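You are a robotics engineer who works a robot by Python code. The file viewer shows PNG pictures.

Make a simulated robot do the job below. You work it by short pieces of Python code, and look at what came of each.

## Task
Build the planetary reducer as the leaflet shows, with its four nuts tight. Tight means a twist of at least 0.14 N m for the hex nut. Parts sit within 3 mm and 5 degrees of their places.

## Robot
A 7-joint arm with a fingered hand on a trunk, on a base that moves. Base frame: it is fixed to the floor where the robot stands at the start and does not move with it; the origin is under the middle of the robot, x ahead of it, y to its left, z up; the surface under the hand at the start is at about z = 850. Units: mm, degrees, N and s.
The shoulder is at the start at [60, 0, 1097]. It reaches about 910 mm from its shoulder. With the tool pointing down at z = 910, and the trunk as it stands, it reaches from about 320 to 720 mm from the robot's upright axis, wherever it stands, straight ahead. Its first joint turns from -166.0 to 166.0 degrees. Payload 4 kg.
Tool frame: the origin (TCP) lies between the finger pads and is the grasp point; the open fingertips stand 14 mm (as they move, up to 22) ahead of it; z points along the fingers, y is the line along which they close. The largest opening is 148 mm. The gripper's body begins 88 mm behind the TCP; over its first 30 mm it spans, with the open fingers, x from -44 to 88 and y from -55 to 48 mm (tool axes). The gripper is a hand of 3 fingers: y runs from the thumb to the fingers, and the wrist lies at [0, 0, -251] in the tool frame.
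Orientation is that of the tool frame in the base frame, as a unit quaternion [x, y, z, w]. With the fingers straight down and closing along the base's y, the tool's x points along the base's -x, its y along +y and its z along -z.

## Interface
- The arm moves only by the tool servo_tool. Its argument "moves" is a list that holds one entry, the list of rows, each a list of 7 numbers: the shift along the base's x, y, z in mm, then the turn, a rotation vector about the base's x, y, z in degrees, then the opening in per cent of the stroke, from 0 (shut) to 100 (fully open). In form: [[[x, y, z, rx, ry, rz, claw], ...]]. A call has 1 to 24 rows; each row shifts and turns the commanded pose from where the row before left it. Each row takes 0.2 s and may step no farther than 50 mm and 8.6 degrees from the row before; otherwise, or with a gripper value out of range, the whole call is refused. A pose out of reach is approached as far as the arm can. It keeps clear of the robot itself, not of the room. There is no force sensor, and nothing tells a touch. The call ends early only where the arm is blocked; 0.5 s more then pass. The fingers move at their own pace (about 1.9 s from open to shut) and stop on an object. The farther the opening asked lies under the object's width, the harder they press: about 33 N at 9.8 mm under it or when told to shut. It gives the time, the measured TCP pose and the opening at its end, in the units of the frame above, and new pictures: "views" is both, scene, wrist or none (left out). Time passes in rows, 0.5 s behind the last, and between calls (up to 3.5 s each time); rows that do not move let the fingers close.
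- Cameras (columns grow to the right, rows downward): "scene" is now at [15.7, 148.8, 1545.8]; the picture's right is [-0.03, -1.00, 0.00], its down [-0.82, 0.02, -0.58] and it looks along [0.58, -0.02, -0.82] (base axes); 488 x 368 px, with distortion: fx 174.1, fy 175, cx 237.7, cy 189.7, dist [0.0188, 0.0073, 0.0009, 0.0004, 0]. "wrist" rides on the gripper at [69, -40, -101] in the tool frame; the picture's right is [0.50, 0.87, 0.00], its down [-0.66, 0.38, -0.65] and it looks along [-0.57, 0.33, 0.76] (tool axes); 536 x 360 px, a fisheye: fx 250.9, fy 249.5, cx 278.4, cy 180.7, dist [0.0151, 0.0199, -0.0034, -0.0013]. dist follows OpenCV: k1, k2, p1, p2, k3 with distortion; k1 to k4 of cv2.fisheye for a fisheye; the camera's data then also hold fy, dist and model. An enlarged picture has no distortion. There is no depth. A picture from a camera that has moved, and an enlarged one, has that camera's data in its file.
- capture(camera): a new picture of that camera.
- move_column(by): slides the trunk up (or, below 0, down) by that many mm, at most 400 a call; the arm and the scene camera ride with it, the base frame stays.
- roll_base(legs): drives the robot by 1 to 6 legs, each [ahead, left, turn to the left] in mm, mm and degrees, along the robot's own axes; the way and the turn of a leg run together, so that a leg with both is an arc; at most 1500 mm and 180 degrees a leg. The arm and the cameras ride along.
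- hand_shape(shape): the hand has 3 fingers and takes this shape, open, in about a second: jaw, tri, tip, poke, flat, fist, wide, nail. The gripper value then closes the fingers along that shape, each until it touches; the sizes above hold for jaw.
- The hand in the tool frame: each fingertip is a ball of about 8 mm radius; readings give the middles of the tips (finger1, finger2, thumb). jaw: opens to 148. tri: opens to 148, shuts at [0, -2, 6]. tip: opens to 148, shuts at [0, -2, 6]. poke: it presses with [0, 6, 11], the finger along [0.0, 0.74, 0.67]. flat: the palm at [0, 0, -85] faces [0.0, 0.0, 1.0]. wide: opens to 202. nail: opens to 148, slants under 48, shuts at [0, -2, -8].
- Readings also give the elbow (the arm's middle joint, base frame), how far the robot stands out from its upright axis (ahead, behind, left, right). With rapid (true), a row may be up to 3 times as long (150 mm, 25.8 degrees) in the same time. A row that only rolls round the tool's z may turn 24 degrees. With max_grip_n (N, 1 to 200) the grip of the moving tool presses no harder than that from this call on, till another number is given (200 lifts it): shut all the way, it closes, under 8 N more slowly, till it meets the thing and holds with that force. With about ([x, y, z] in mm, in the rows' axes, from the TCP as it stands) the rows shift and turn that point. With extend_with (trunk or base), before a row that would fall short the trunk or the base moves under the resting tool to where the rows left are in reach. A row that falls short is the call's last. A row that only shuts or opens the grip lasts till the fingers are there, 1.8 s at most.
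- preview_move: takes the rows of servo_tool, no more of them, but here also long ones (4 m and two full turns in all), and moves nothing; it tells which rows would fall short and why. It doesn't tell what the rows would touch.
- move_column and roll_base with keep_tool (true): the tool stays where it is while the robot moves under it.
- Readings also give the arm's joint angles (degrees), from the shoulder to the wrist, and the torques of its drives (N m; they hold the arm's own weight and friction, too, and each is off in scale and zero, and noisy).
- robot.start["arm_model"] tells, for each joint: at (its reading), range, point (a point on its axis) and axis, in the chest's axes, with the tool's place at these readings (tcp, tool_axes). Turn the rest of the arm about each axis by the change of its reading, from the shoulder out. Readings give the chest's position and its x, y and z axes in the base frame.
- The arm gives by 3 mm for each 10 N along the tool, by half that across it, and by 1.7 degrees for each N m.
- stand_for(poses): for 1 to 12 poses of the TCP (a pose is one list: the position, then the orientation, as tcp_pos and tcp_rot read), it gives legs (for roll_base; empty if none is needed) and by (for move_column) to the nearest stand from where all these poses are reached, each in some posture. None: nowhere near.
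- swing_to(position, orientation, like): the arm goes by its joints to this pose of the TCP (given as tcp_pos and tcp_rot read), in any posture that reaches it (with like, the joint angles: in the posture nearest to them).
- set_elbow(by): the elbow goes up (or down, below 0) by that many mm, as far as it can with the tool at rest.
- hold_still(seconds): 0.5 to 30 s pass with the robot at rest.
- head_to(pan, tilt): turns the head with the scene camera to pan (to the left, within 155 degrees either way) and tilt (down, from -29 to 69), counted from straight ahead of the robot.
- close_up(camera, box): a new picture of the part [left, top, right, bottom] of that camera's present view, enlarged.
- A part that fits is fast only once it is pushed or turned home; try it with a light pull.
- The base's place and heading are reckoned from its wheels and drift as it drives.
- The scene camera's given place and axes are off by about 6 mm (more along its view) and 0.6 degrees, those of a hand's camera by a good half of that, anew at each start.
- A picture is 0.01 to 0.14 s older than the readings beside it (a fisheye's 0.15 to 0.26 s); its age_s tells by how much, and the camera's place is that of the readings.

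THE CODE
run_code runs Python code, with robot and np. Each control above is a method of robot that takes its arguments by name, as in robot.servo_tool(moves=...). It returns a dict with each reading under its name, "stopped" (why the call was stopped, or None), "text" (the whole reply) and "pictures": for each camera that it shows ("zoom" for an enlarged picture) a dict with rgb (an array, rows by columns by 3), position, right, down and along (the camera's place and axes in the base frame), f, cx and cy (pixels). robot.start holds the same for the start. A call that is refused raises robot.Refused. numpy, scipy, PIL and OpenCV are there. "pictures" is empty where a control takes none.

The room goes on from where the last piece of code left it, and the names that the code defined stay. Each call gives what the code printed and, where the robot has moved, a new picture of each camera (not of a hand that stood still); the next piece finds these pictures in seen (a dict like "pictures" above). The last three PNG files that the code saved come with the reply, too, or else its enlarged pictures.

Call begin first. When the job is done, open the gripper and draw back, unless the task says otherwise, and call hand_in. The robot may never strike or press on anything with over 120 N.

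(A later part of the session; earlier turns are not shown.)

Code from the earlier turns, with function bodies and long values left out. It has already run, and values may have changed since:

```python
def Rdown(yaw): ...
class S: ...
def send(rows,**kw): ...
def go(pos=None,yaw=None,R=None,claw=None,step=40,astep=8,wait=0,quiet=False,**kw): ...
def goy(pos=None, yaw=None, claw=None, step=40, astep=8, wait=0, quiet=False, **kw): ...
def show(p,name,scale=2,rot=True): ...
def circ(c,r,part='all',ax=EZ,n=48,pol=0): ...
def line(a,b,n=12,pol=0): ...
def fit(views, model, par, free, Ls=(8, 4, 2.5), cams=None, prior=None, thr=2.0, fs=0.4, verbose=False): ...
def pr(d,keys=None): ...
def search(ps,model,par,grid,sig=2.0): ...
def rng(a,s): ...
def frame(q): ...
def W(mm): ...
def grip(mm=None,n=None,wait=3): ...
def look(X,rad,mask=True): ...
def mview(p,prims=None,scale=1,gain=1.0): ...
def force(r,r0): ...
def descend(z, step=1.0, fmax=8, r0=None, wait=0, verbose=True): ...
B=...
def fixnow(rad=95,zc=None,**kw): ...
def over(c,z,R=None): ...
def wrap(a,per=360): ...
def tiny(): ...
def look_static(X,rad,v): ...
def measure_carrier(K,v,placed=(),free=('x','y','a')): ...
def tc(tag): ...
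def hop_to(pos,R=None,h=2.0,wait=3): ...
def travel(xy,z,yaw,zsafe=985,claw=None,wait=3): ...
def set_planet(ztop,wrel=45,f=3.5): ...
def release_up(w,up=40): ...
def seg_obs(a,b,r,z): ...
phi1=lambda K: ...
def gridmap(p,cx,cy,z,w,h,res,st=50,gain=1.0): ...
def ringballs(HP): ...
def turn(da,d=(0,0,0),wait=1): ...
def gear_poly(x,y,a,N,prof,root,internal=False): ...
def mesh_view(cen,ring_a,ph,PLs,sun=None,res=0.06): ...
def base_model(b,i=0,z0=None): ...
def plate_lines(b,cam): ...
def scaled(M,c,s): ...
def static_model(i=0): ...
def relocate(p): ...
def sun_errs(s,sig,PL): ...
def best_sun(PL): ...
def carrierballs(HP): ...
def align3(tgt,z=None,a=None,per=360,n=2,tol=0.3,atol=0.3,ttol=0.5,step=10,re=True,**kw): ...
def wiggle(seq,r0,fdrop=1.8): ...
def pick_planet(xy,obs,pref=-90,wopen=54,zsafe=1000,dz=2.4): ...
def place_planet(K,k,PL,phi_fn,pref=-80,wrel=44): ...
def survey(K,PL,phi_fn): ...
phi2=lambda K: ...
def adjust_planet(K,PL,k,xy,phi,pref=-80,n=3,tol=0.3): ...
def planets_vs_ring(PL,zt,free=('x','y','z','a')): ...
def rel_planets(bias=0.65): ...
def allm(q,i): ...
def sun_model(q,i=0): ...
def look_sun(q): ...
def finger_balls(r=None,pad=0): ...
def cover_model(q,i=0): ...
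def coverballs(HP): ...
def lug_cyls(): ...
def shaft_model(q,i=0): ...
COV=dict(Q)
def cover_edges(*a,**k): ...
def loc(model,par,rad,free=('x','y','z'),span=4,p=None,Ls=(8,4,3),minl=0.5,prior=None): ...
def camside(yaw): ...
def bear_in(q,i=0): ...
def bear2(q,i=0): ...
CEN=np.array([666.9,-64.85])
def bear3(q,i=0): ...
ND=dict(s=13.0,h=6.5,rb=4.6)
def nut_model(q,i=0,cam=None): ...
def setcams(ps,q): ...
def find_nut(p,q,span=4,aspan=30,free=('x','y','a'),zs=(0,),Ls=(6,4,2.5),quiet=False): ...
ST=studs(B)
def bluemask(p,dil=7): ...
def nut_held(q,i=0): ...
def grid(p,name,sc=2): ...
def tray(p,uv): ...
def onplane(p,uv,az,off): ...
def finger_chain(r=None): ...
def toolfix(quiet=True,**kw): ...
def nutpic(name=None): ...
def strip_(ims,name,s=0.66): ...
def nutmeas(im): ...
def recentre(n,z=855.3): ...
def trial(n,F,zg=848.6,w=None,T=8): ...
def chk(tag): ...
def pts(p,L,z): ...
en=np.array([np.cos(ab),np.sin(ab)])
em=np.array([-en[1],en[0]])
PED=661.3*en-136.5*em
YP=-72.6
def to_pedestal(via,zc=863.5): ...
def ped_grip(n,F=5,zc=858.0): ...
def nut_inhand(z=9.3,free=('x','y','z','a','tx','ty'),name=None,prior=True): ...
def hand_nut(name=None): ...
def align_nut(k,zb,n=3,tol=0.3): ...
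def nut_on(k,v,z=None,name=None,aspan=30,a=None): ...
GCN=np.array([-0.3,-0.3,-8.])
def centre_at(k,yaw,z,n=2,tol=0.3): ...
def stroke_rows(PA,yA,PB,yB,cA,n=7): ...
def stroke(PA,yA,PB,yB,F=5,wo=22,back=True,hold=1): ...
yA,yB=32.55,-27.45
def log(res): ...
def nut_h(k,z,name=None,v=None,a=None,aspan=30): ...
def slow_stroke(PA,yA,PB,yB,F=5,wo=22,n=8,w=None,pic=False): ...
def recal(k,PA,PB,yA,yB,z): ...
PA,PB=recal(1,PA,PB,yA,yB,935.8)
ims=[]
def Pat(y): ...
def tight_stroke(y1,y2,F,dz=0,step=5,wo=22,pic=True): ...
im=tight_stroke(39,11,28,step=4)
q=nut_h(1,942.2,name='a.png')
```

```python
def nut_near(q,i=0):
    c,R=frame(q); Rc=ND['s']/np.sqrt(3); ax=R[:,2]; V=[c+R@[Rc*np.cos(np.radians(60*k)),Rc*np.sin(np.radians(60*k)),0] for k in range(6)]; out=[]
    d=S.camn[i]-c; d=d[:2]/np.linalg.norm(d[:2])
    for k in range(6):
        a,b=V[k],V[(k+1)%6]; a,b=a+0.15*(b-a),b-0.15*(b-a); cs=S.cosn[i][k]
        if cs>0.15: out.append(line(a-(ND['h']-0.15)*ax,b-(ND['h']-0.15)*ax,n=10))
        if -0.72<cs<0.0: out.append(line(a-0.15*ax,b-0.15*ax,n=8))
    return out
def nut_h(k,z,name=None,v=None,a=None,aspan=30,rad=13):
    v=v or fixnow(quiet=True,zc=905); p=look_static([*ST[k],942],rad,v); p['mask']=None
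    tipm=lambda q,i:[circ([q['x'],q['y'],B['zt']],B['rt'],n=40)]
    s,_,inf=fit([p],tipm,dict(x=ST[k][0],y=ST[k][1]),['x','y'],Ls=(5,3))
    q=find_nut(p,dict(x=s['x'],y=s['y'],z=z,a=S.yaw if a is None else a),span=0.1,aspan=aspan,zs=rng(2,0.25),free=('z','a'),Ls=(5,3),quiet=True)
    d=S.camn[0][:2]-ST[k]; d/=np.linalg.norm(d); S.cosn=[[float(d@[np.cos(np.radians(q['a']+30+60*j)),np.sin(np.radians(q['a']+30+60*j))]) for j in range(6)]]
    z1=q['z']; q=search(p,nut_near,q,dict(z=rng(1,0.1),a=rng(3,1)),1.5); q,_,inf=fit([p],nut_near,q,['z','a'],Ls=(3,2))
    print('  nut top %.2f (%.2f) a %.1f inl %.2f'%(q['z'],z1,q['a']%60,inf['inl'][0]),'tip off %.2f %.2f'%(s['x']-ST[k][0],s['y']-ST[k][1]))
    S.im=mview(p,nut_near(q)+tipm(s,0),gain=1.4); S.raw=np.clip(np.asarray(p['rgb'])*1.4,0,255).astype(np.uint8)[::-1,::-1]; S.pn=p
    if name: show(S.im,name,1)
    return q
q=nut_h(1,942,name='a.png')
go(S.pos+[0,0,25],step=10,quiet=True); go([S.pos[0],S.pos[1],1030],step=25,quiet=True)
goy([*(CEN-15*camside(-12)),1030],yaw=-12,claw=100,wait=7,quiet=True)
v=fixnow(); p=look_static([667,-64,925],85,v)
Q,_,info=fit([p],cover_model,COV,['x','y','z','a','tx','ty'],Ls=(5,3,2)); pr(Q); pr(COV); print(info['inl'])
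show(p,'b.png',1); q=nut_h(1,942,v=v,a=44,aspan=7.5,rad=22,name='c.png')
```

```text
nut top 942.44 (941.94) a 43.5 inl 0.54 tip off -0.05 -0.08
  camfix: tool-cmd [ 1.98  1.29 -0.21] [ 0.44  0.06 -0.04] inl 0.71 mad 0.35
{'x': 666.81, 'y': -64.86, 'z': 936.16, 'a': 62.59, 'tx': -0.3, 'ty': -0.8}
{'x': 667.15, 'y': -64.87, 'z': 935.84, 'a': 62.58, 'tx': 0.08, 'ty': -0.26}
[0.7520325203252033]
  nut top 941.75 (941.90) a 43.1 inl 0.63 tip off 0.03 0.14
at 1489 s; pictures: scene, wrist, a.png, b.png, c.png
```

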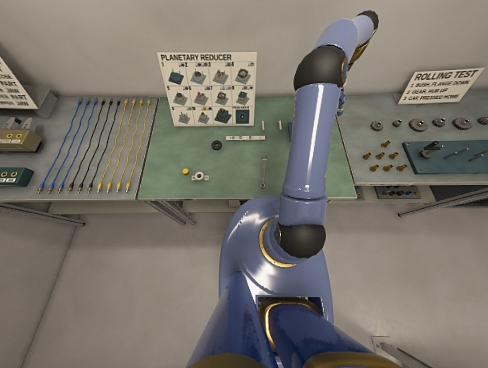

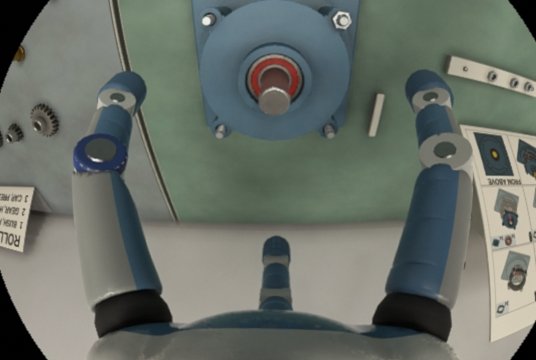

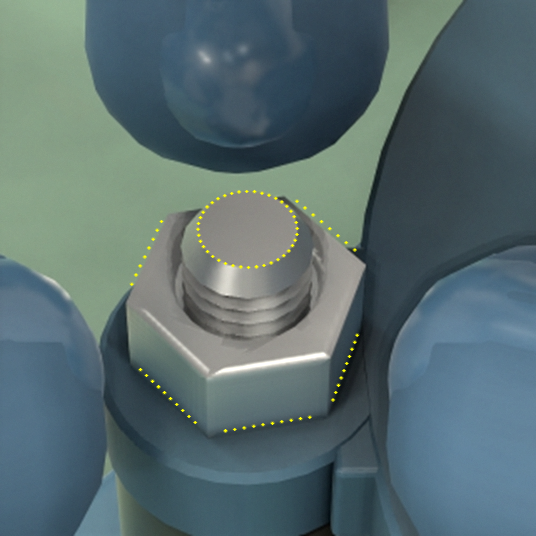

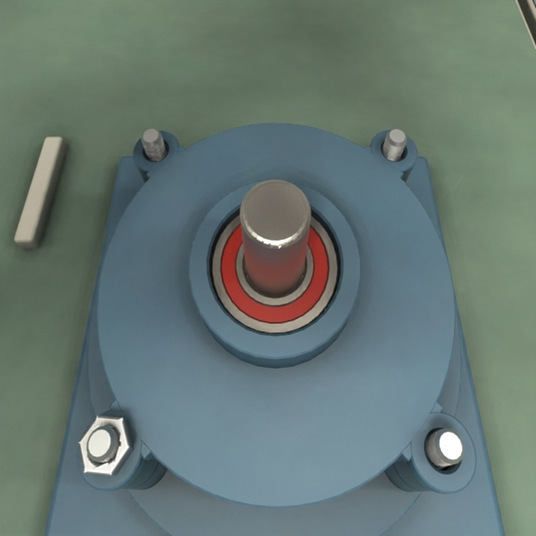

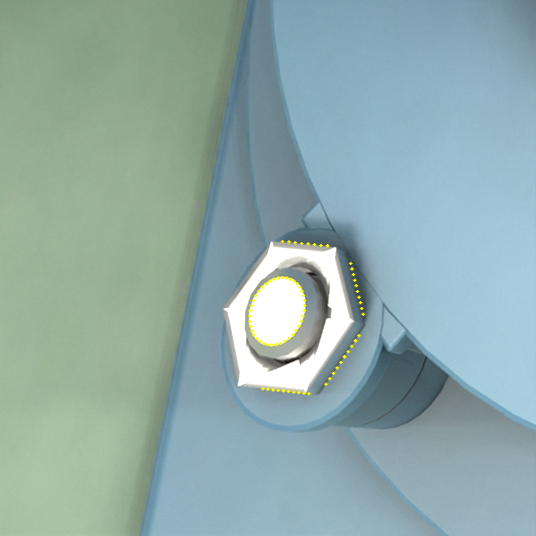

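```python
NUTS={1:dict(z=q['z'],a=q['a'])}
def pick_strip(n,span=5):
    if S.pos[2]<1030 and np.hypot(*(S.pos[:2]-CEN))<150: go([S.pos[0],S.pos[1],1030],step=25,quiet=True)
    goy([n['x']-10,n['y']-15,1030],yaw=-42,claw=W(30),quiet=True); goy([n['x'],n['y'],885],step=30,wait=4,quiet=True)
    p=look([n['x'],n['y'],864],16,mask=False); n=find_nut(p,dict(n,z=867.5),span=span,aspan=30); assert n['inl']>0.35
    y=-42+wrap(n['a']+42,60); goy(over(n,871,Rdown(y)),yaw=y,claw=W(23),step=8,wait=4,quiet=True)
    p=look([n['x'],n['y'],864],13,mask=False); n=find_nut(p,n,span=2,aspan=7.5); assert n['inl']>0.35; im=[mview(p,nut_model(n))[::-1,::-1]]
    y=y+wrap(n['a']-y,60); goy(over(n,864,Rdown(y)),yaw=y,step=4,wait=3,quiet=True); r0=S.last
    hit=descend(857,0.8,1.4,r0=r0,wait=2,verbose=False); print('  touch at %.1f'%S.pos[2],np.round(force(S.last,r0),1)); assert hit
    S.ztouch=S.pos[2]
    grip(None,2,wait=1); im.append(nutpic()); print('  row',nutmeas(im[-1])); return n,im
def to_pedestal(via,zc):
    go([S.pos[0],S.pos[1],zc],step=4,quiet=True)
    for w in via: goy([*w,zc],yaw=YP,step=18,astep=6,quiet=True)
    r=goy(over(dict(x=PED[0],y=PED[1]),865.5,Rdown(YP)),yaw=YP,step=12,wait=2,quiet=True)
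    im=nutpic(); print('  arrived w',r['gripper_width'],nutmeas(im)); assert r['gripper_width']>8
    r0=S.last; r=go([S.pos[0],S.pos[1],860.8],step=2.5,wait=2,quiet=True); print('  F',np.round(force(r,r0),1))
    grip(24); go(S.pos+[0,0,1.5],wait=2,quiet=True); return im
n2,im=pick_strip(dict(x=570.3,y=202.4,a=20))
im.append(to_pedestal([635*en-120*em],868.5)); im.append(nutpic()); strip_(im,'a.png')
```

```text
nut {'x': 568.53, 'y': 202.84, 'a': 24.06} inl 0.33 mad 0.97
Traceback (most recent call last):
  File "code179", line 20, in <module>
    n2,im=pick_strip(dict(x=570.3,y=202.4,a=20))
          ~~~~~~~~~~^^^^^^^^^^^^^^^^^^^^^^^^^^^^
  File "code179", line 6, in pick_strip
    p=look([n['x'],n['y'],864],16,mask=False); n=find_nut(p,dict(n,z=867.5),span=span,aspan=30); assert n['inl']>0.35
                                                                                                        ^^^^^^^^^^^^^
AssertionError
at 1493 s; pictures: scene, wrist, 2066_zoom.png
```

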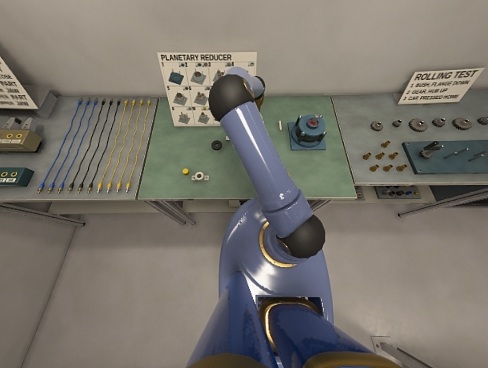

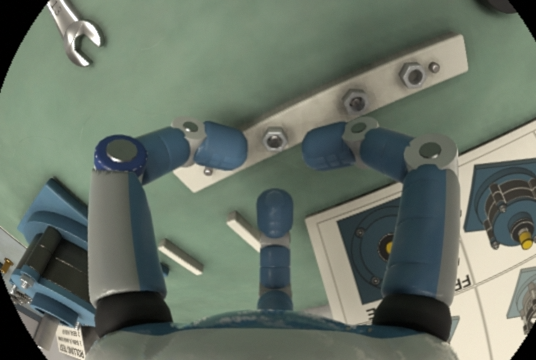

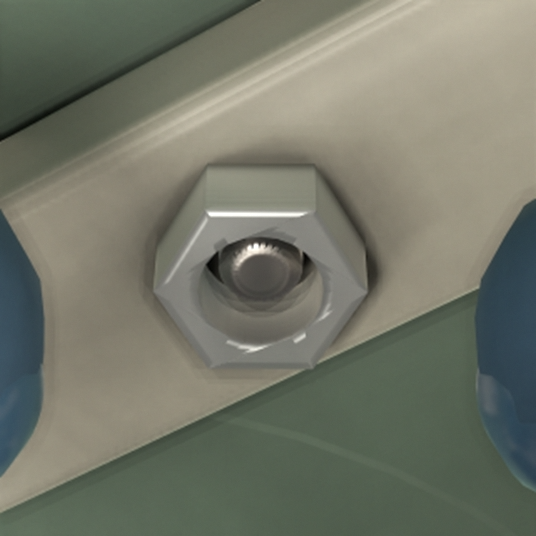

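```python
_fn=globals().get('_fn',find_nut)
def find_nut2(p,q,span=3,aspan=30):
    q=_fn(p,q,span=span,aspan=aspan,quiet=True,Ls=(10,6,3)); best=q
    for da in (-5,-2.5,0,2.5,5):
        q1=_fn(p,dict(q,a=q['a']+da),span=1.0,aspan=0,quiet=True,Ls=(8,5,3))
        if q1['inl']>best['inl']: best=q1
    setcams([p],best); print('  nut',{k:round(float(best[k]),2) for k in ('x','y','a','inl')}); return best
def pick_strip(n,span=5,travel_=True):
    if travel_:
        if S.pos[2]<1030 and np.hypot(*(S.pos[:2]-CEN))<150: go([S.pos[0],S.pos[1],1030],step=25,quiet=True)
        goy([n['x']-10,n['y']-15,1030],yaw=-42,claw=W(30),quiet=True); goy([n['x'],n['y'],885],step=30,wait=4,quiet=True)
    p=look([n['x'],n['y'],864],16,mask=False); n=find_nut2(p,dict(n,z=867.5),span=span,aspan=30); assert n['inl']>0.35
    y=-42+wrap(n['a']+42,60); goy(over(n,871,Rdown(y)),yaw=y,claw=W(23),step=8,wait=4,quiet=True)
    p=look([n['x'],n['y'],864],13,mask=False); n=find_nut2(p,n,span=2,aspan=0); assert n['inl']>0.35; im=[mview(p,nut_model(n))[::-1,::-1]]
    y=y+wrap(n['a']-y,60); goy(over(n,864,Rdown(y)),yaw=y,step=4,wait=3,quiet=True); r0=S.last
    hit=descend(857,0.8,1.4,r0=r0,wait=2,verbose=False); print('  touch at %.1f'%S.pos[2],np.round(force(S.last,r0),1)); assert hit
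    S.ztouch=S.pos[2]
    grip(None,2,wait=1); im.append(nutpic()); print('  row',nutmeas(im[-1])); return n,im
n2,im=pick_strip(dict(x=570.3,y=202.4,a=20),travel_=False)
im.append(to_pedestal([635*en-120*em],868.5)); im.append(nutpic()); strip_(im,'a.png')
```

```text
nut {'x': 569.0, 'y': 202.33, 'a': 18.09, 'inl': 0.51}
  nut {'x': 568.31, 'y': 202.4, 'a': 17.59, 'inl': 0.59}
  touch at 860.8 [-0.4 -0.2  1.8]
  grip w 10.7 [[12.7, 7.5, -7.9], [-10.7, 6.6, -8.4], [1.0, -12.5, -8.0]] stop None
  row 315
  arrived w 10.9 320
  F [0.3 0.1 0.6]
  grip w 23.4 [[17.0, 9.9, -6.7], [-17.3, 9.3, -8.2], [-0.5, -20.5, -8.0]] stop None
at 1507 s; pictures: scene, wrist, a.png
```

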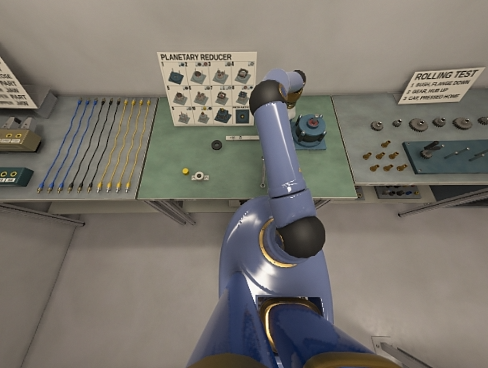

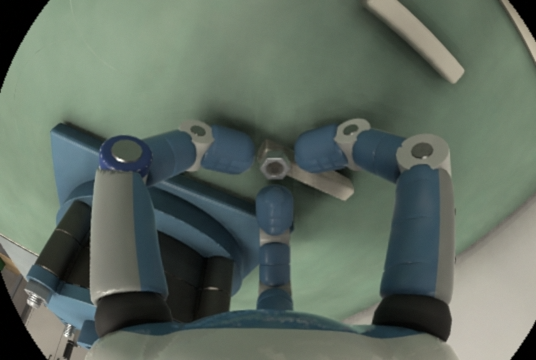

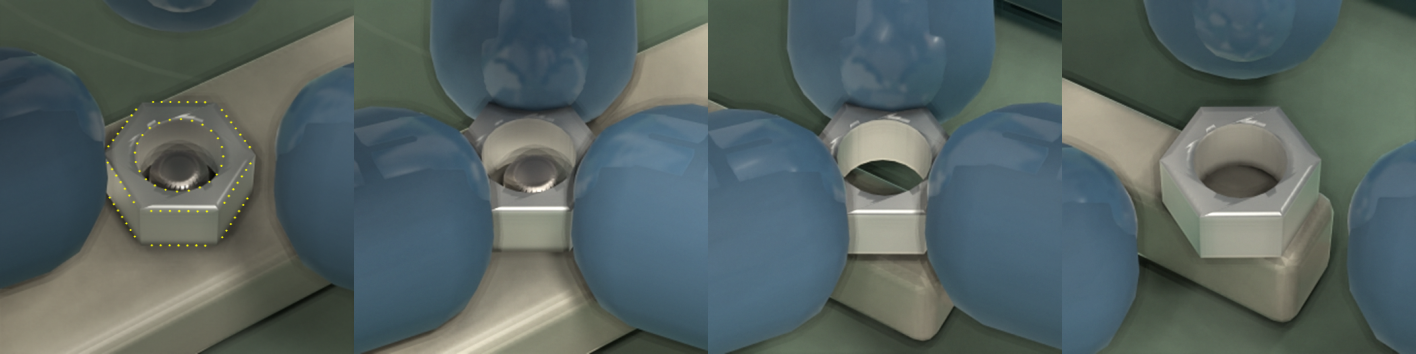

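```python
def ped_grip(n,F=5,zc=858.2):
    p=look([*PED,866],14,mask=False); n=find_nut2(p,dict(n,z=868.0),span=2.5,aspan=7.5); assert n['inl']>0.35
    print('  off n,m %.2f %.2f'%((np.array([n['x'],n['y']])-PED)@en,(np.array([n['x'],n['y']])-PED)@em))
    y=S.yaw+wrap(n['a']-S.yaw,60); r0=S.last; goy(over(n,zc,Rdown(y)),yaw=y,step=2.5,wait=3,quiet=True); ims=[nutpic()]; print('  F',np.round(force(S.last,r0),1))
    r=grip(None,F,wait=3); print('  F',np.round(force(r,r0),1)); ims.append(nutpic())
    r=go(S.pos+[0,0,5],step=3,wait=3,quiet=True); print('  ',r['gripper_width'],r['fingertips']); ims.append(nutpic()); return n,ims
n2,ims=ped_grip(dict(x=PED[0],y=PED[1],a=YP)); strip_(ims,'b.png'); NUTHP=hand_nut(name='a.png'); print(NUTHP)
```

```text
nut {'x': 671.49, 'y': 67.86, 'a': -72.45, 'inl': 0.72}
  off n,m -0.25 0.45
  F [0.1 0.2 0.3]
  grip w 10.7 [[10.5, 5.5, -7.9], [-12.3, 7.3, -7.8], [-0.8, -12.8, -8.2]] stop None
  F [-1.  -0.5  1. ]
   10.2 [[9.9, 6.6, -9.5], [-10.3, 7.1, -8.5], [-0.8, -12.8, -8.2]]
  nut in hand [ -0.26  -0.49 -11.14] a -5.6 tilt -1.2 1.4 inl 0.28 mad 0.66 w 10.2
[ -0.28  -0.48 -11.12]
at 1511 s; pictures: scene, wrist, b.png, a.png
```

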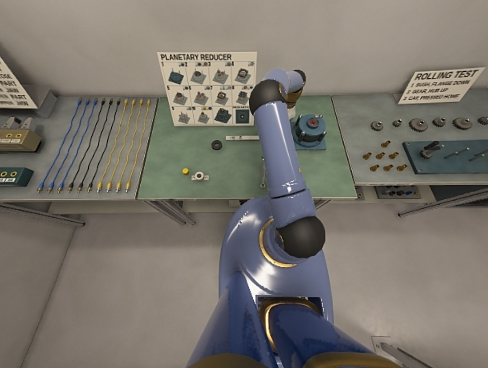

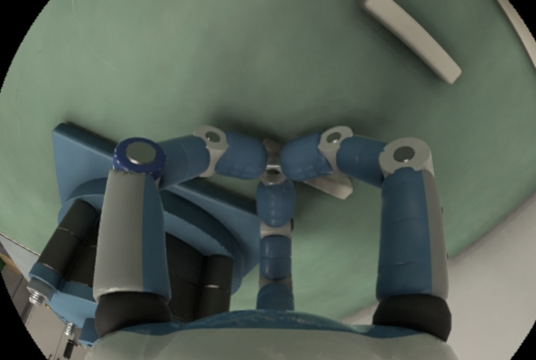

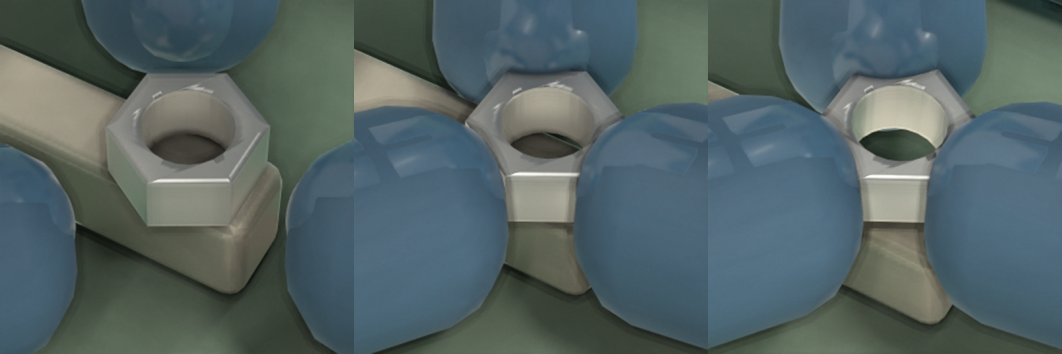

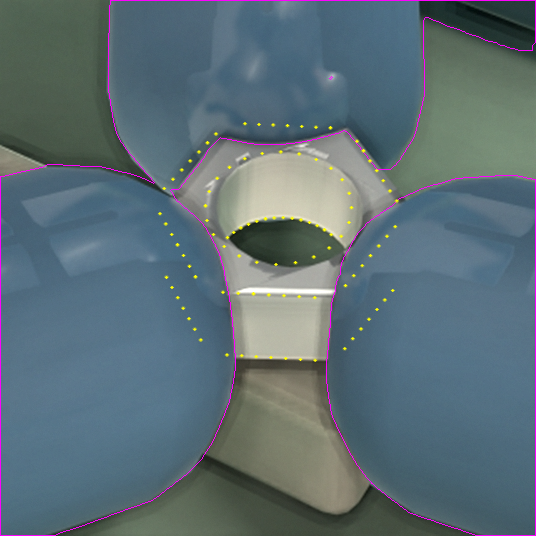

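```python
def nut_inhand(z=10.3,name=None):
    p=bluemask(look(S.pos+[0,0,6],11,mask=False),3); res=[]
    q=dict(x=S.pos[0],y=S.pos[1],z=S.pos[2]+z,a=S.yaw,tx=0,ty=0); setcams([p],q)
    q1=search(p,nut_held,q,dict(x=rng(1.5,.3),y=rng(1.5,.3)),2.5); pri=dict(x=(S.pos[0],0.6),y=(S.pos[1],0.6),tx=(0,3),ty=(0,3))
    for da in (-3,0,3):
        for d in (-0.3,0.3):
            lat=S.R@[0.5*d,0.866*d,0]; q2,_,info=fit([p],nut_held,dict(q1,a=q1['a']+da,x=q1['x']+lat[0],y=q1['y']+lat[1]),['x','y','z','a','tx','ty'],Ls=(8,5,3),prior=pri); res.append((info['inl'][0],q2,info))
    _,q2,info=max(res,key=lambda x:x[0]); d=S.R.T@(np.array([q2['x'],q2['y'],q2['z']])-S.pos)
    print('  nut in hand',np.round(d,2),'a %.1f'%(q2['a']-S.yaw),'tilt %.1f %.1f'%(q2['tx'],q2['ty']),'inl %.2f mad %.2f'%(info['inl'][0],info['mad'][0]),'w',S.last['gripper_width'])
    if name: show(mview(p,nut_held(q2),gain=1.4),name,1)
    S.nq=q2; return d
YA={0:-57.45,1:32.55,2:-117.45,3:-147.45}
def carry_to(k):
    global NUTHP
    S.heldballs=np.array([[0,0,-7,9]]); y=YA[k]-12
    go([S.pos[0]-3,S.pos[1]+12,1004],step=14,quiet=True); print('  w',S.last['gripper_width']); assert S.last['gripper_width']>8
    r=goy([*ST[k],1004],yaw=y,quiet=True,step=14,astep=7); assert r['gripper_width']>8
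    r=goy([*ST[k],962],step=12,wait=4,quiet=True); assert r['gripper_width']>8
    NUTHP=hand_nut(name='a.png'); print('  ',NUTHP,r['joint angles'])
carry_to(3); t,Rt,v=toolfix(False); print(t-[*ST[3],0])
p=look_static([*ST[3],952],22,v); show(mview(p,base_model(B),gain=1.3),'b.png',1)
```

```text
w 10.7
  nut in hand [ -0.08  -0.89 -10.98] a 1.8 tilt -0.6 2.1 inl 0.35 mad 0.44 w 10.0
   [ -0.4   -0.7  -10.52] [1.8, 71.8, -61.3, 49.4, 57.0, 81.6, 42.8]
  camfix: tool-cmd [ 0.22  0.75 -0.34] [-0.46  0.14  0.2 ] inl 0.55 mad 0.28
[ -0.38   1.34 972.18]
at 1519 s; pictures: scene, wrist, a.png, b.png
```

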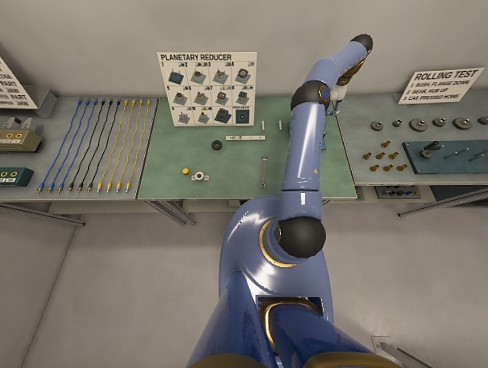

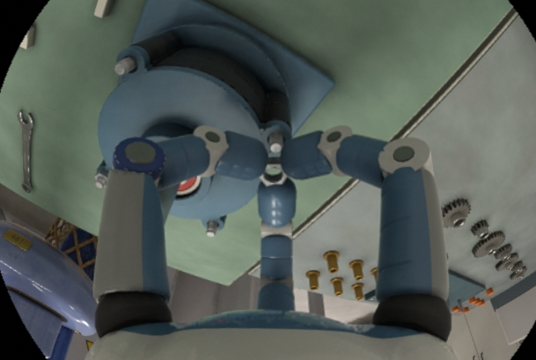

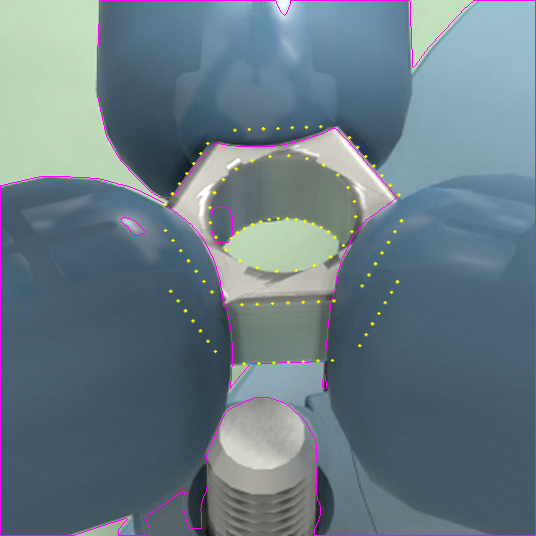

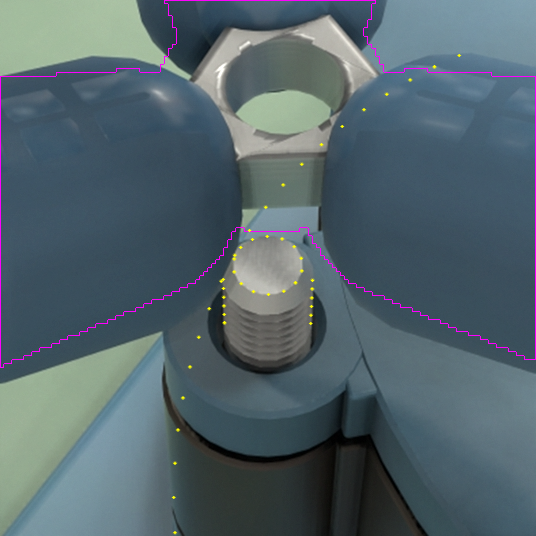

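```python
def put_on(k):
    t=align_nut(k,950.0); ims=[nutpic()]; r0=S.last; z0=S.pos[2]; zb=t[2]-6.5
    for i in range(10):
        r=go(S.pos-[0,0,1],wait=1,quiet=True); F=force(r,r0); b=zb+S.pos[2]-z0; print('   bottom(cmd) %.1f'%b,np.round(F,1),r['gripper_width'])
        if i in (3,5,7): ims.append(nutpic())
        if F[2]>2.2 or b<940.8: break
    go(wait=2,quiet=True); ims.append(nutpic()); return ims,b
ims,b=put_on(3)
if b<943:
    grip(22); S.heldballs=None; go(wait=1,quiet=True); q=nut_h(3,947.5); ims.append(S.raw)
strip_(ims,'a.png')
```

```text
nut off [-0.38  1.34 15.67] inl 0.56
  nut off [0.38 0.39 0.43] inl 0.49
  nut off [-0.32  0.26  0.93] inl 0.51
  nut off [-0.57 -0.46  0.37] inl 0.50
   bottom(cmd) 949.4 [-0.1  0.1  0.2] 10.5
   bottom(cmd) 948.4 [-0.2 -0.  -0.1] 10.3
   bottom(cmd) 947.4 [-0.1  0.1 -0. ] 10.3
   bottom(cmd) 946.4 [-0.1 -0.1 -0.1] 10.3
   bottom(cmd) 945.4 [ 0.  -0.1 -0.5] 10.3
   bottom(cmd) 944.4 [ 0.6 -0.2 -0.2] 9.5
   bottom(cmd) 943.4 [-0.3  0.1  0.4] 8.7
   bottom(cmd) 942.4 [-0.1 -0.   0.4] 8.8
   bottom(cmd) 941.4 [ 0.4 -0.3 -0.9] 8.7
   bottom(cmd) 940.4 [ 0.7  0.1 -0.4] 8.8
  grip w 21.4 [[16.2, 8.3, -9.0], [-15.6, 8.7, -8.2], [0.3, -18.9, -9.0]] stop None
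  nut top 947.08 (947.13) a 21.7 inl 1.00 tip off -0.04 -0.00
at 1531 s; pictures: scene, wrist, a.png
```

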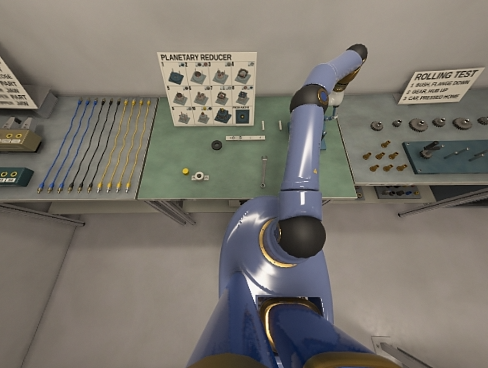

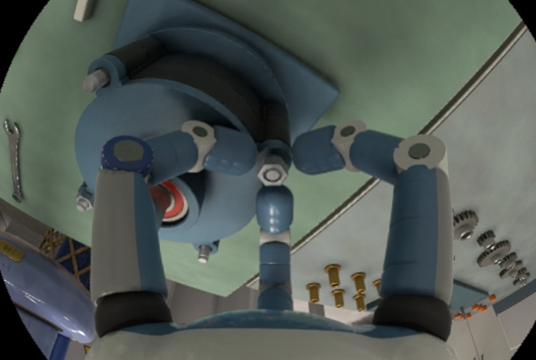

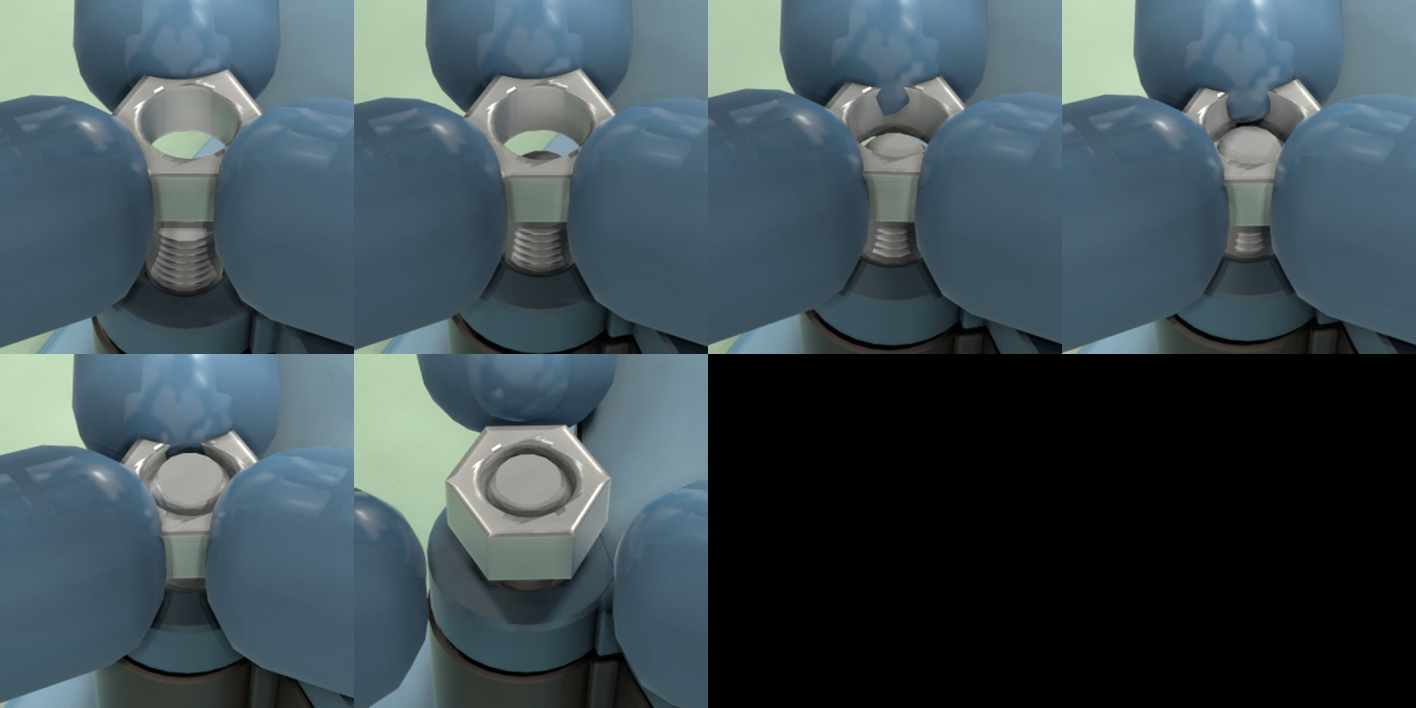

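```python
def setup_strokes(k,z):
    global PA,PB,yA,yB
    yA=YA[k]; yB=yA-60
    P=centre_at(k,S.yaw,z,n=1); PA,PB=recal(k,P,P,yA,yB,z)
def check(k,q,dz,zt):
    global PA,PB
    go(wait=2,quiet=True); v=fixnow(quiet=True,zc=905); q=nut_h(k,q['z']-dz,v=v); t,Rt=v['tool']; e=np.array([*(ST[k]-(t+Rt@GCN)[:2]),zt-t[2]])
    if np.linalg.norm(e[:2])>0.9 or abs(e[2])>0.7:
        assert np.linalg.norm(e)<4; print('   shift',np.round(e,2)); PA=PA+0.8*e; PB=PB+0.8*e; hop_to(PA)
    return q
def run_down(k,q,zstop,zt,F=6):
    ims=[]
    while q['z']>zstop:
        n=int(min(4,max(1,np.ceil((q['z']-zstop)/0.2083)))); T=[]
        for i in range(n): res=stroke(PA,yA,PB,yB,F=F); T.append((res[1]['joint torques'][6],res[1]['gripper_width']))
        z_=q['z']; q=check(k,q,0.2083*n,zt); print('    ',T); ims.append(S.raw)
        if z_-q['z']<0.2083*n*0.5 or abs(wrap(q['a']-yA-4,60))>14: print('  slowed'); break
    return q,ims
setup_strokes(3,937.4)
q,ims=run_down(3,q,943.9,937.4); strip_(ims,'a.png')
```

```text
yaw -159.5 cmd [727.78 -96.96 937.44] left [ 0.32 -0.24  0.25] inl 0.57
  yaw -207.4 cmd [727.3  -97.23 936.5 ] left [0.07 0.28 0.1 ] inl 0.51
  yaw -147.4 cmd [727.4  -97.11 937.92] left [ 0.67 -0.02 -0.41] inl 0.57
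  nut top 946.36 (946.38) a 37.7 inl 1.00 tip off 0.03 0.25
     [(0.0, 11.2), (0.0, 10.2), (0.06, 7.2), (0.06, 7.5)]
  nut top 945.55 (945.56) a 37.7 inl 1.00 tip off 0.07 0.31
     [(0.0, 9.5), (0.07, 7.7), (0.0, 9.9), (0.02, 5.9)]
  nut top 944.74 (944.74) a 41.4 inl 0.98 tip off 0.10 0.30
     [(0.03, 10.6), (0.0, 9.6), (0.04, 9.6), (0.02, 9.9)]
  nut top 943.86 (943.88) a 36.3 inl 0.96 tip off -0.00 0.10
     [(-0.01, 9.4), (-0.01, 8.2), (0.03, 10.0), (-0.01, 9.8)]
at 1649 s; pictures: scene, wrist, a.png
```

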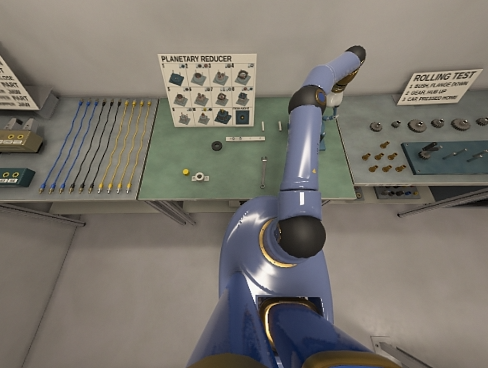

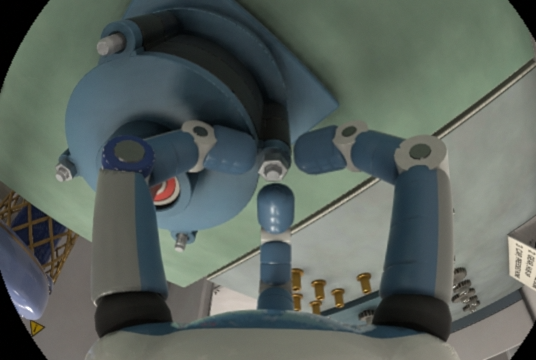

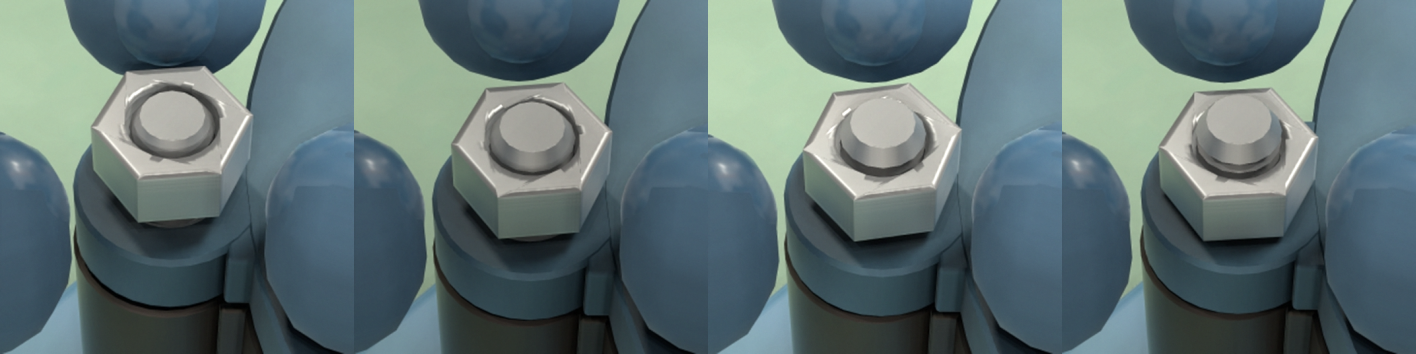

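```python
def set_touch(up=0.6):
    global PA,PB
    go(PA+[0,0,1],wait=2,quiet=True); r0=S.last; hit=descend(PA[2]-3.5,0.75,1.6,r0=r0,wait=2,verbose=False); dz=S.pos[2]+up-PA[2]; print('  touch',hit,'dz %.2f'%dz)
    PA=PA+[0,0,dz]; PB=PB+[0,0,dz]; hop_to(PA); v=fixnow(quiet=True,zc=905); return v['tool'][0][2]
def fin_strokes(k,q,F=10,nmax=8):
    ims=[]
    for j in range(nmax):
        if j%3==0: zt=set_touch(); print('  tool z %.2f'%zt)
        slow_stroke(PA,yA,PB,yB,F=F,n=8); q=check(k,q,0.15,zt); ims.append(S.raw)
        if abs(wrap(q['a']-yA-4,60))>10: break
    return q,ims
q,ims=fin_strokes(3,q); strip_(ims,'a.png')
```

```text
touch True dz -1.40
  tool z 936.29
  t7 [0.06, 0.04, 0.05, 0.06, 0.06, 0.05, 0.01, -0.01, 0.0] open 0.01 0.08 w [5.7, 5.2, 5.2, 5.2, 5.3, 5.3, 5.3, 5.8, 5.9]
  nut top 943.65 (943.67) a 33.7 inl 0.57 tip off 0.02 0.19
  t7 [0.04, 0.02, 0.07, 0.06, 0.01, 0.07, 0.04, 0.06, 0.08] open 0.04 0.07 w [7.0, 6.4, 6.4, 6.4, 6.7, 6.6, 7.2, 6.9, 6.9]
  nut top 943.42 (944.01) a 33.4 inl 0.63 tip off 0.03 0.13
  t7 [0.06, 0.01, 0.0, 0.03, 0.06, 0.04, 0.07, 0.02, 0.08] open 0.05 0.06 w [7.9, 7.6, 7.5, 7.5, 7.5, 7.5, 7.4, 7.4, 7.4]
  nut top 943.26 (943.26) a 32.3 inl 0.70 tip off -0.04 0.05
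  touch True dz 0.10
  tool z 935.78
  t7 [0.04, 0.02, 0.06, 0.04, 0.06, 0.07, 0.08, 0.08, 0.05] open 0.05 0.08 w [6.1, 5.5, 5.5, 5.5, 5.5, 5.5, 5.5, 5.6, 5.6]
  nut top 943.05 (943.08) a 34.3 inl 0.70 tip off -0.00 0.11
  t7 [0.07, 0.03, 0.04, 0.0, 0.03, 0.03, 0.05, 0.01, 0.06] open 0.02 0.1 w [8.2, 7.2, 6.8, 6.8, 6.8, 6.7, 6.8, 6.8, 6.8]
  nut top 942.86 (942.88) a 36.5 inl 0.57 tip off -0.00 0.06
  t7 [0.04, 0.06, 0.05, 0.03, -0.02, 0.04, 0.02, 0.04, 0.06] open 0.01 0.04 w [6.9, 6.7, 6.7, 6.7, 6.7, 6.7, 6.7, 1.0, 0.3]
  nut top 942.65 (943.22) a 34.4 inl 0.61 tip off -0.03 -0.04
   shift [ 0.94 -0.1  -0.21]
  touch True dz 0.85
  tool z 936.73
  t7 [0.07, 0.05, 0.04, 0.04, 0.08, 0.07, 0.04, 0.07, 0.03] open 0.03 0.07 w [6.8, 6.5, 6.4, 6.4, 6.4, 6.4, 6.4, 6.3, 6.3]
  nut top 942.46 (942.48) a 37.4 inl 0.54 tip off 0.02 0.02
   shift [-1.09  0.08  0.74]
  t7 [0.07, 0.09, 0.02, 0.06, 0.05, 0.02, 0.06, 0.03, 0.08] open 0.04 0.09 w [8.9, 8.8, 8.7, 8.4, 8.8, 8.8, 8.8, 8.7, 8.8]
  nut top 942.33 (942.82) a 38.3 inl 0.72 tip off 0.03 0.05
at 1755 s; pictures: scene, wrist, a.png
```

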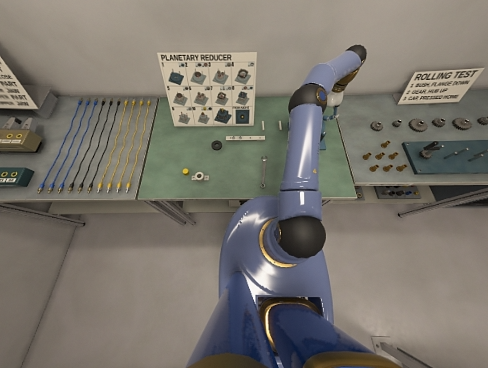

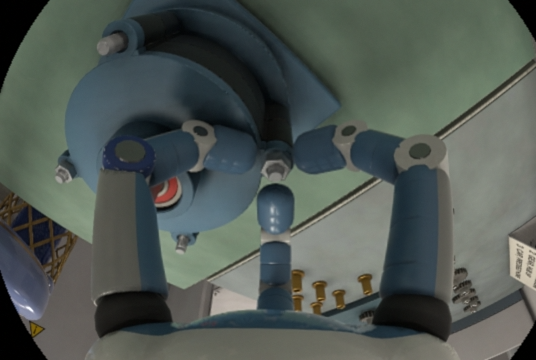

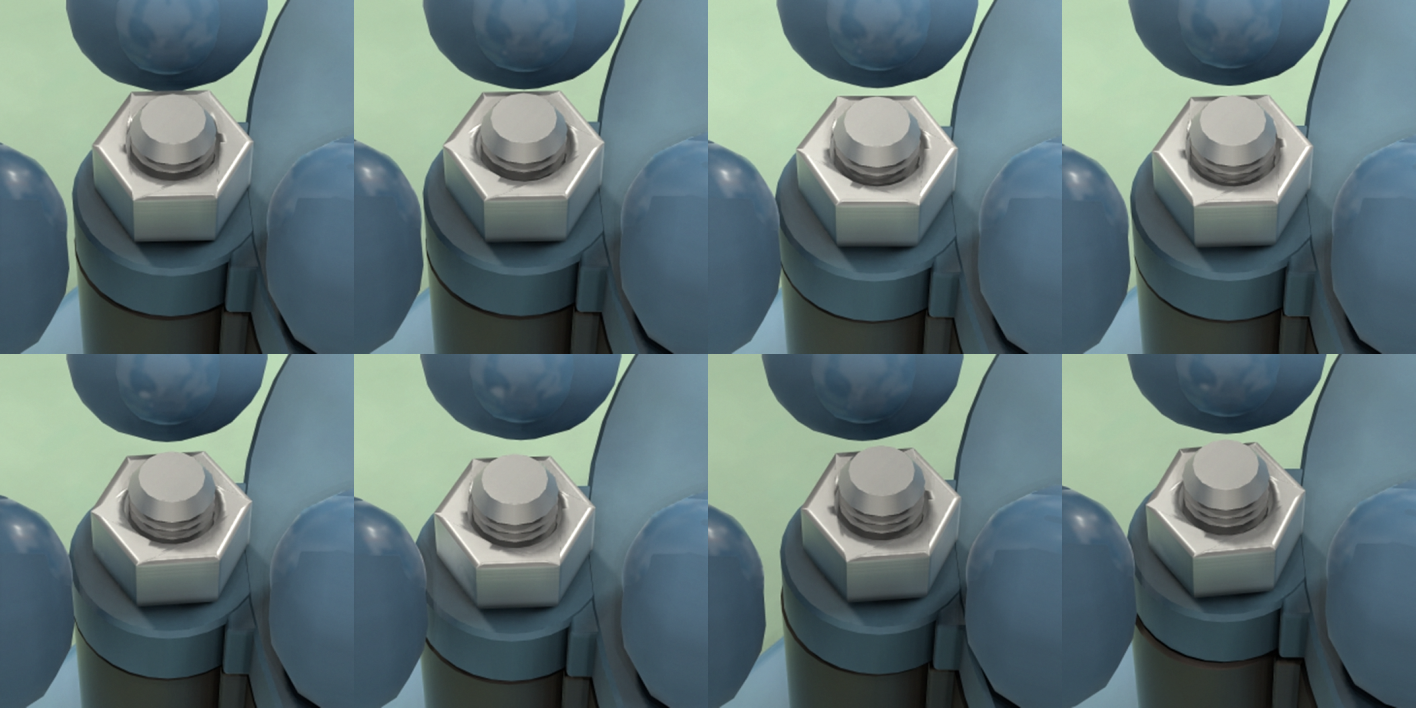

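```python
q,ims=fin_strokes(3,q,F=10,nmax=6); strip_(ims,'a.png')
```

```text
touch True dz -2.15
  tool z 935.23
  t7 [0.07, 0.01, 0.1, 0.06, 0.09, 0.02, 0.08, 0.04, 0.15] open 0.03 0.05 w [7.3, 6.9, 6.9, 6.9, 6.9, 6.9, 6.9, 6.9, 7.3]
  nut top 942.22 (942.47) a 44.5 inl 0.78 tip off 0.02 -0.03
   shift [ 0.34 -0.92  0.44]
  t7 [0.1, 0.09, 0.15, 0.08, 0.12, 0.07, 0.12, 0.09, 0.24] open 0.01 0.07 w [7.3, 6.5, 6.5, 6.5, 7.5, 7.9, 7.9, 7.6, 7.6]
  nut top 942.26 (942.22) a 0.7 inl 0.57 tip off 0.08 0.14
at 1783 s; pictures: scene, wrist, a.png
```

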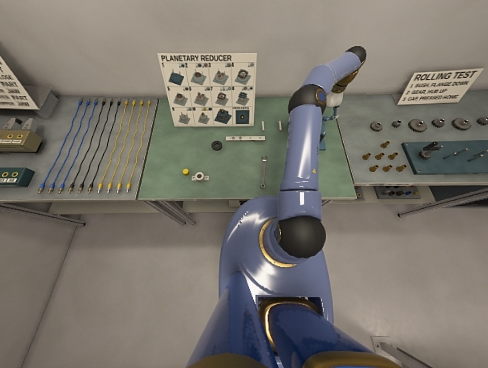

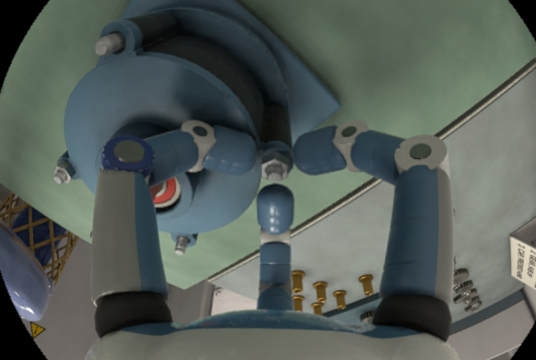

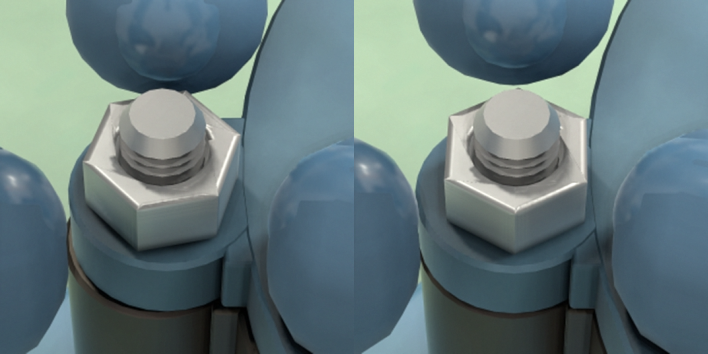

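```python
im=tight_stroke(-176,-207,24,step=4); q=nut_h(3,942.2,name='a.png'); strip_(im[1:9],'b.png')
```

```text
rode up
  t7 [0.08, 0.1] free 0.03 0.03
  w  [5.6, 5.0]
  Fz [2.2, 2.1]
  nut top 942.30 (942.27) a 6.3 inl 0.54 tip off 0.04 0.13
at 1792 s; pictures: scene, wrist, a.png, b.png
```

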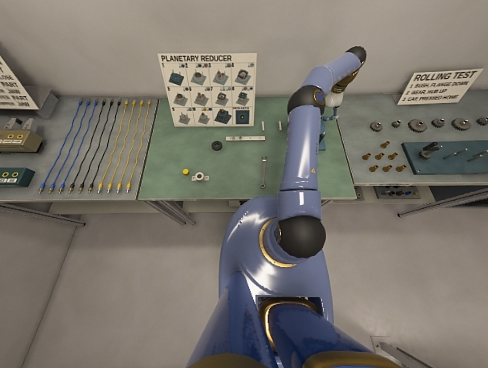

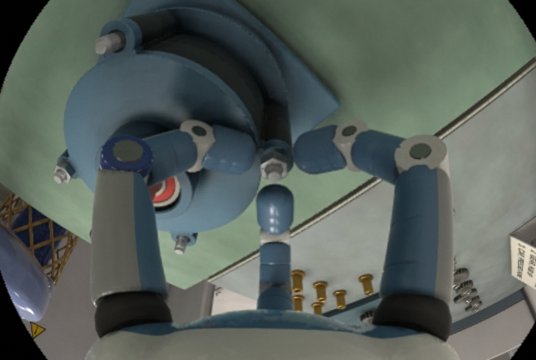

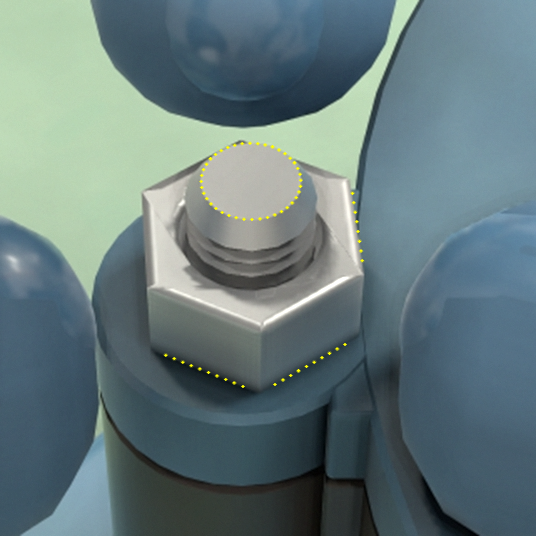

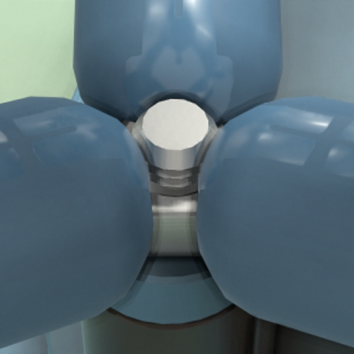

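```python
def tight_stroke(y1,y2,F,dz=0,step=5,wo=22,pic=True):
    goy(Pat(y1)+[0,0,1.5],yaw=y1,claw=W(wo),quiet=True); r0=goy(Pat(y1)+[0,0,dz],wait=3,quiet=True)
    rc=send([[0]*7]*4,max_grip_n=F); ims=[nutpic()]; out=[(y1,rc)]; n=int(np.ceil(abs(y2-y1)/step))
    for row in stroke_rows(Pat(y1),y1,Pat(y2),y2,0,n):
        r=send([row,[0]*7]); assert not r['stopped']; S.yaw+=row[5]; out.append((S.yaw,r)); ims.append(nutpic())
        if r['gripper_width']<3: print('  rode up'); break
    ro=send([[0]*6+[W(wo)]]*4)
    print('  t7',[o[1]['joint torques'][6] for o in out],'free',r0['joint torques'][6],ro['joint torques'][6]); print('  w ',[o[1]['gripper_width'] for o in out]); print('  Fz',[round(float(force(o[1],r0)[2]),1) for o in out])
    goy(PA+[0,0,1.5],yaw=yA,quiet=True); goy(PA,wait=3,quiet=True); return ims
im=tight_stroke(-176,-205,20,step=4); q=nut_h(3,942.2,name='a.png'); strip_(im[1:9],'b.png')
```

```text
t7 [0.09, 0.06, 0.08, 0.08, 0.05, 0.09, 0.08, 0.07, 0.12] free 0.06 0.03
  w  [8.1, 7.3, 7.2, 7.3, 7.3, 7.3, 7.3, 7.3, 7.3]
  Fz [1.0, 2.8, 2.7, 4.9, 4.6, 2.8, 2.7, 4.9, 4.9]
  nut top 942.20 (942.87) a 42.1 inl 0.78 tip off 0.01 0.10
at 1805 s; pictures: scene, wrist, a.png, b.png
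```

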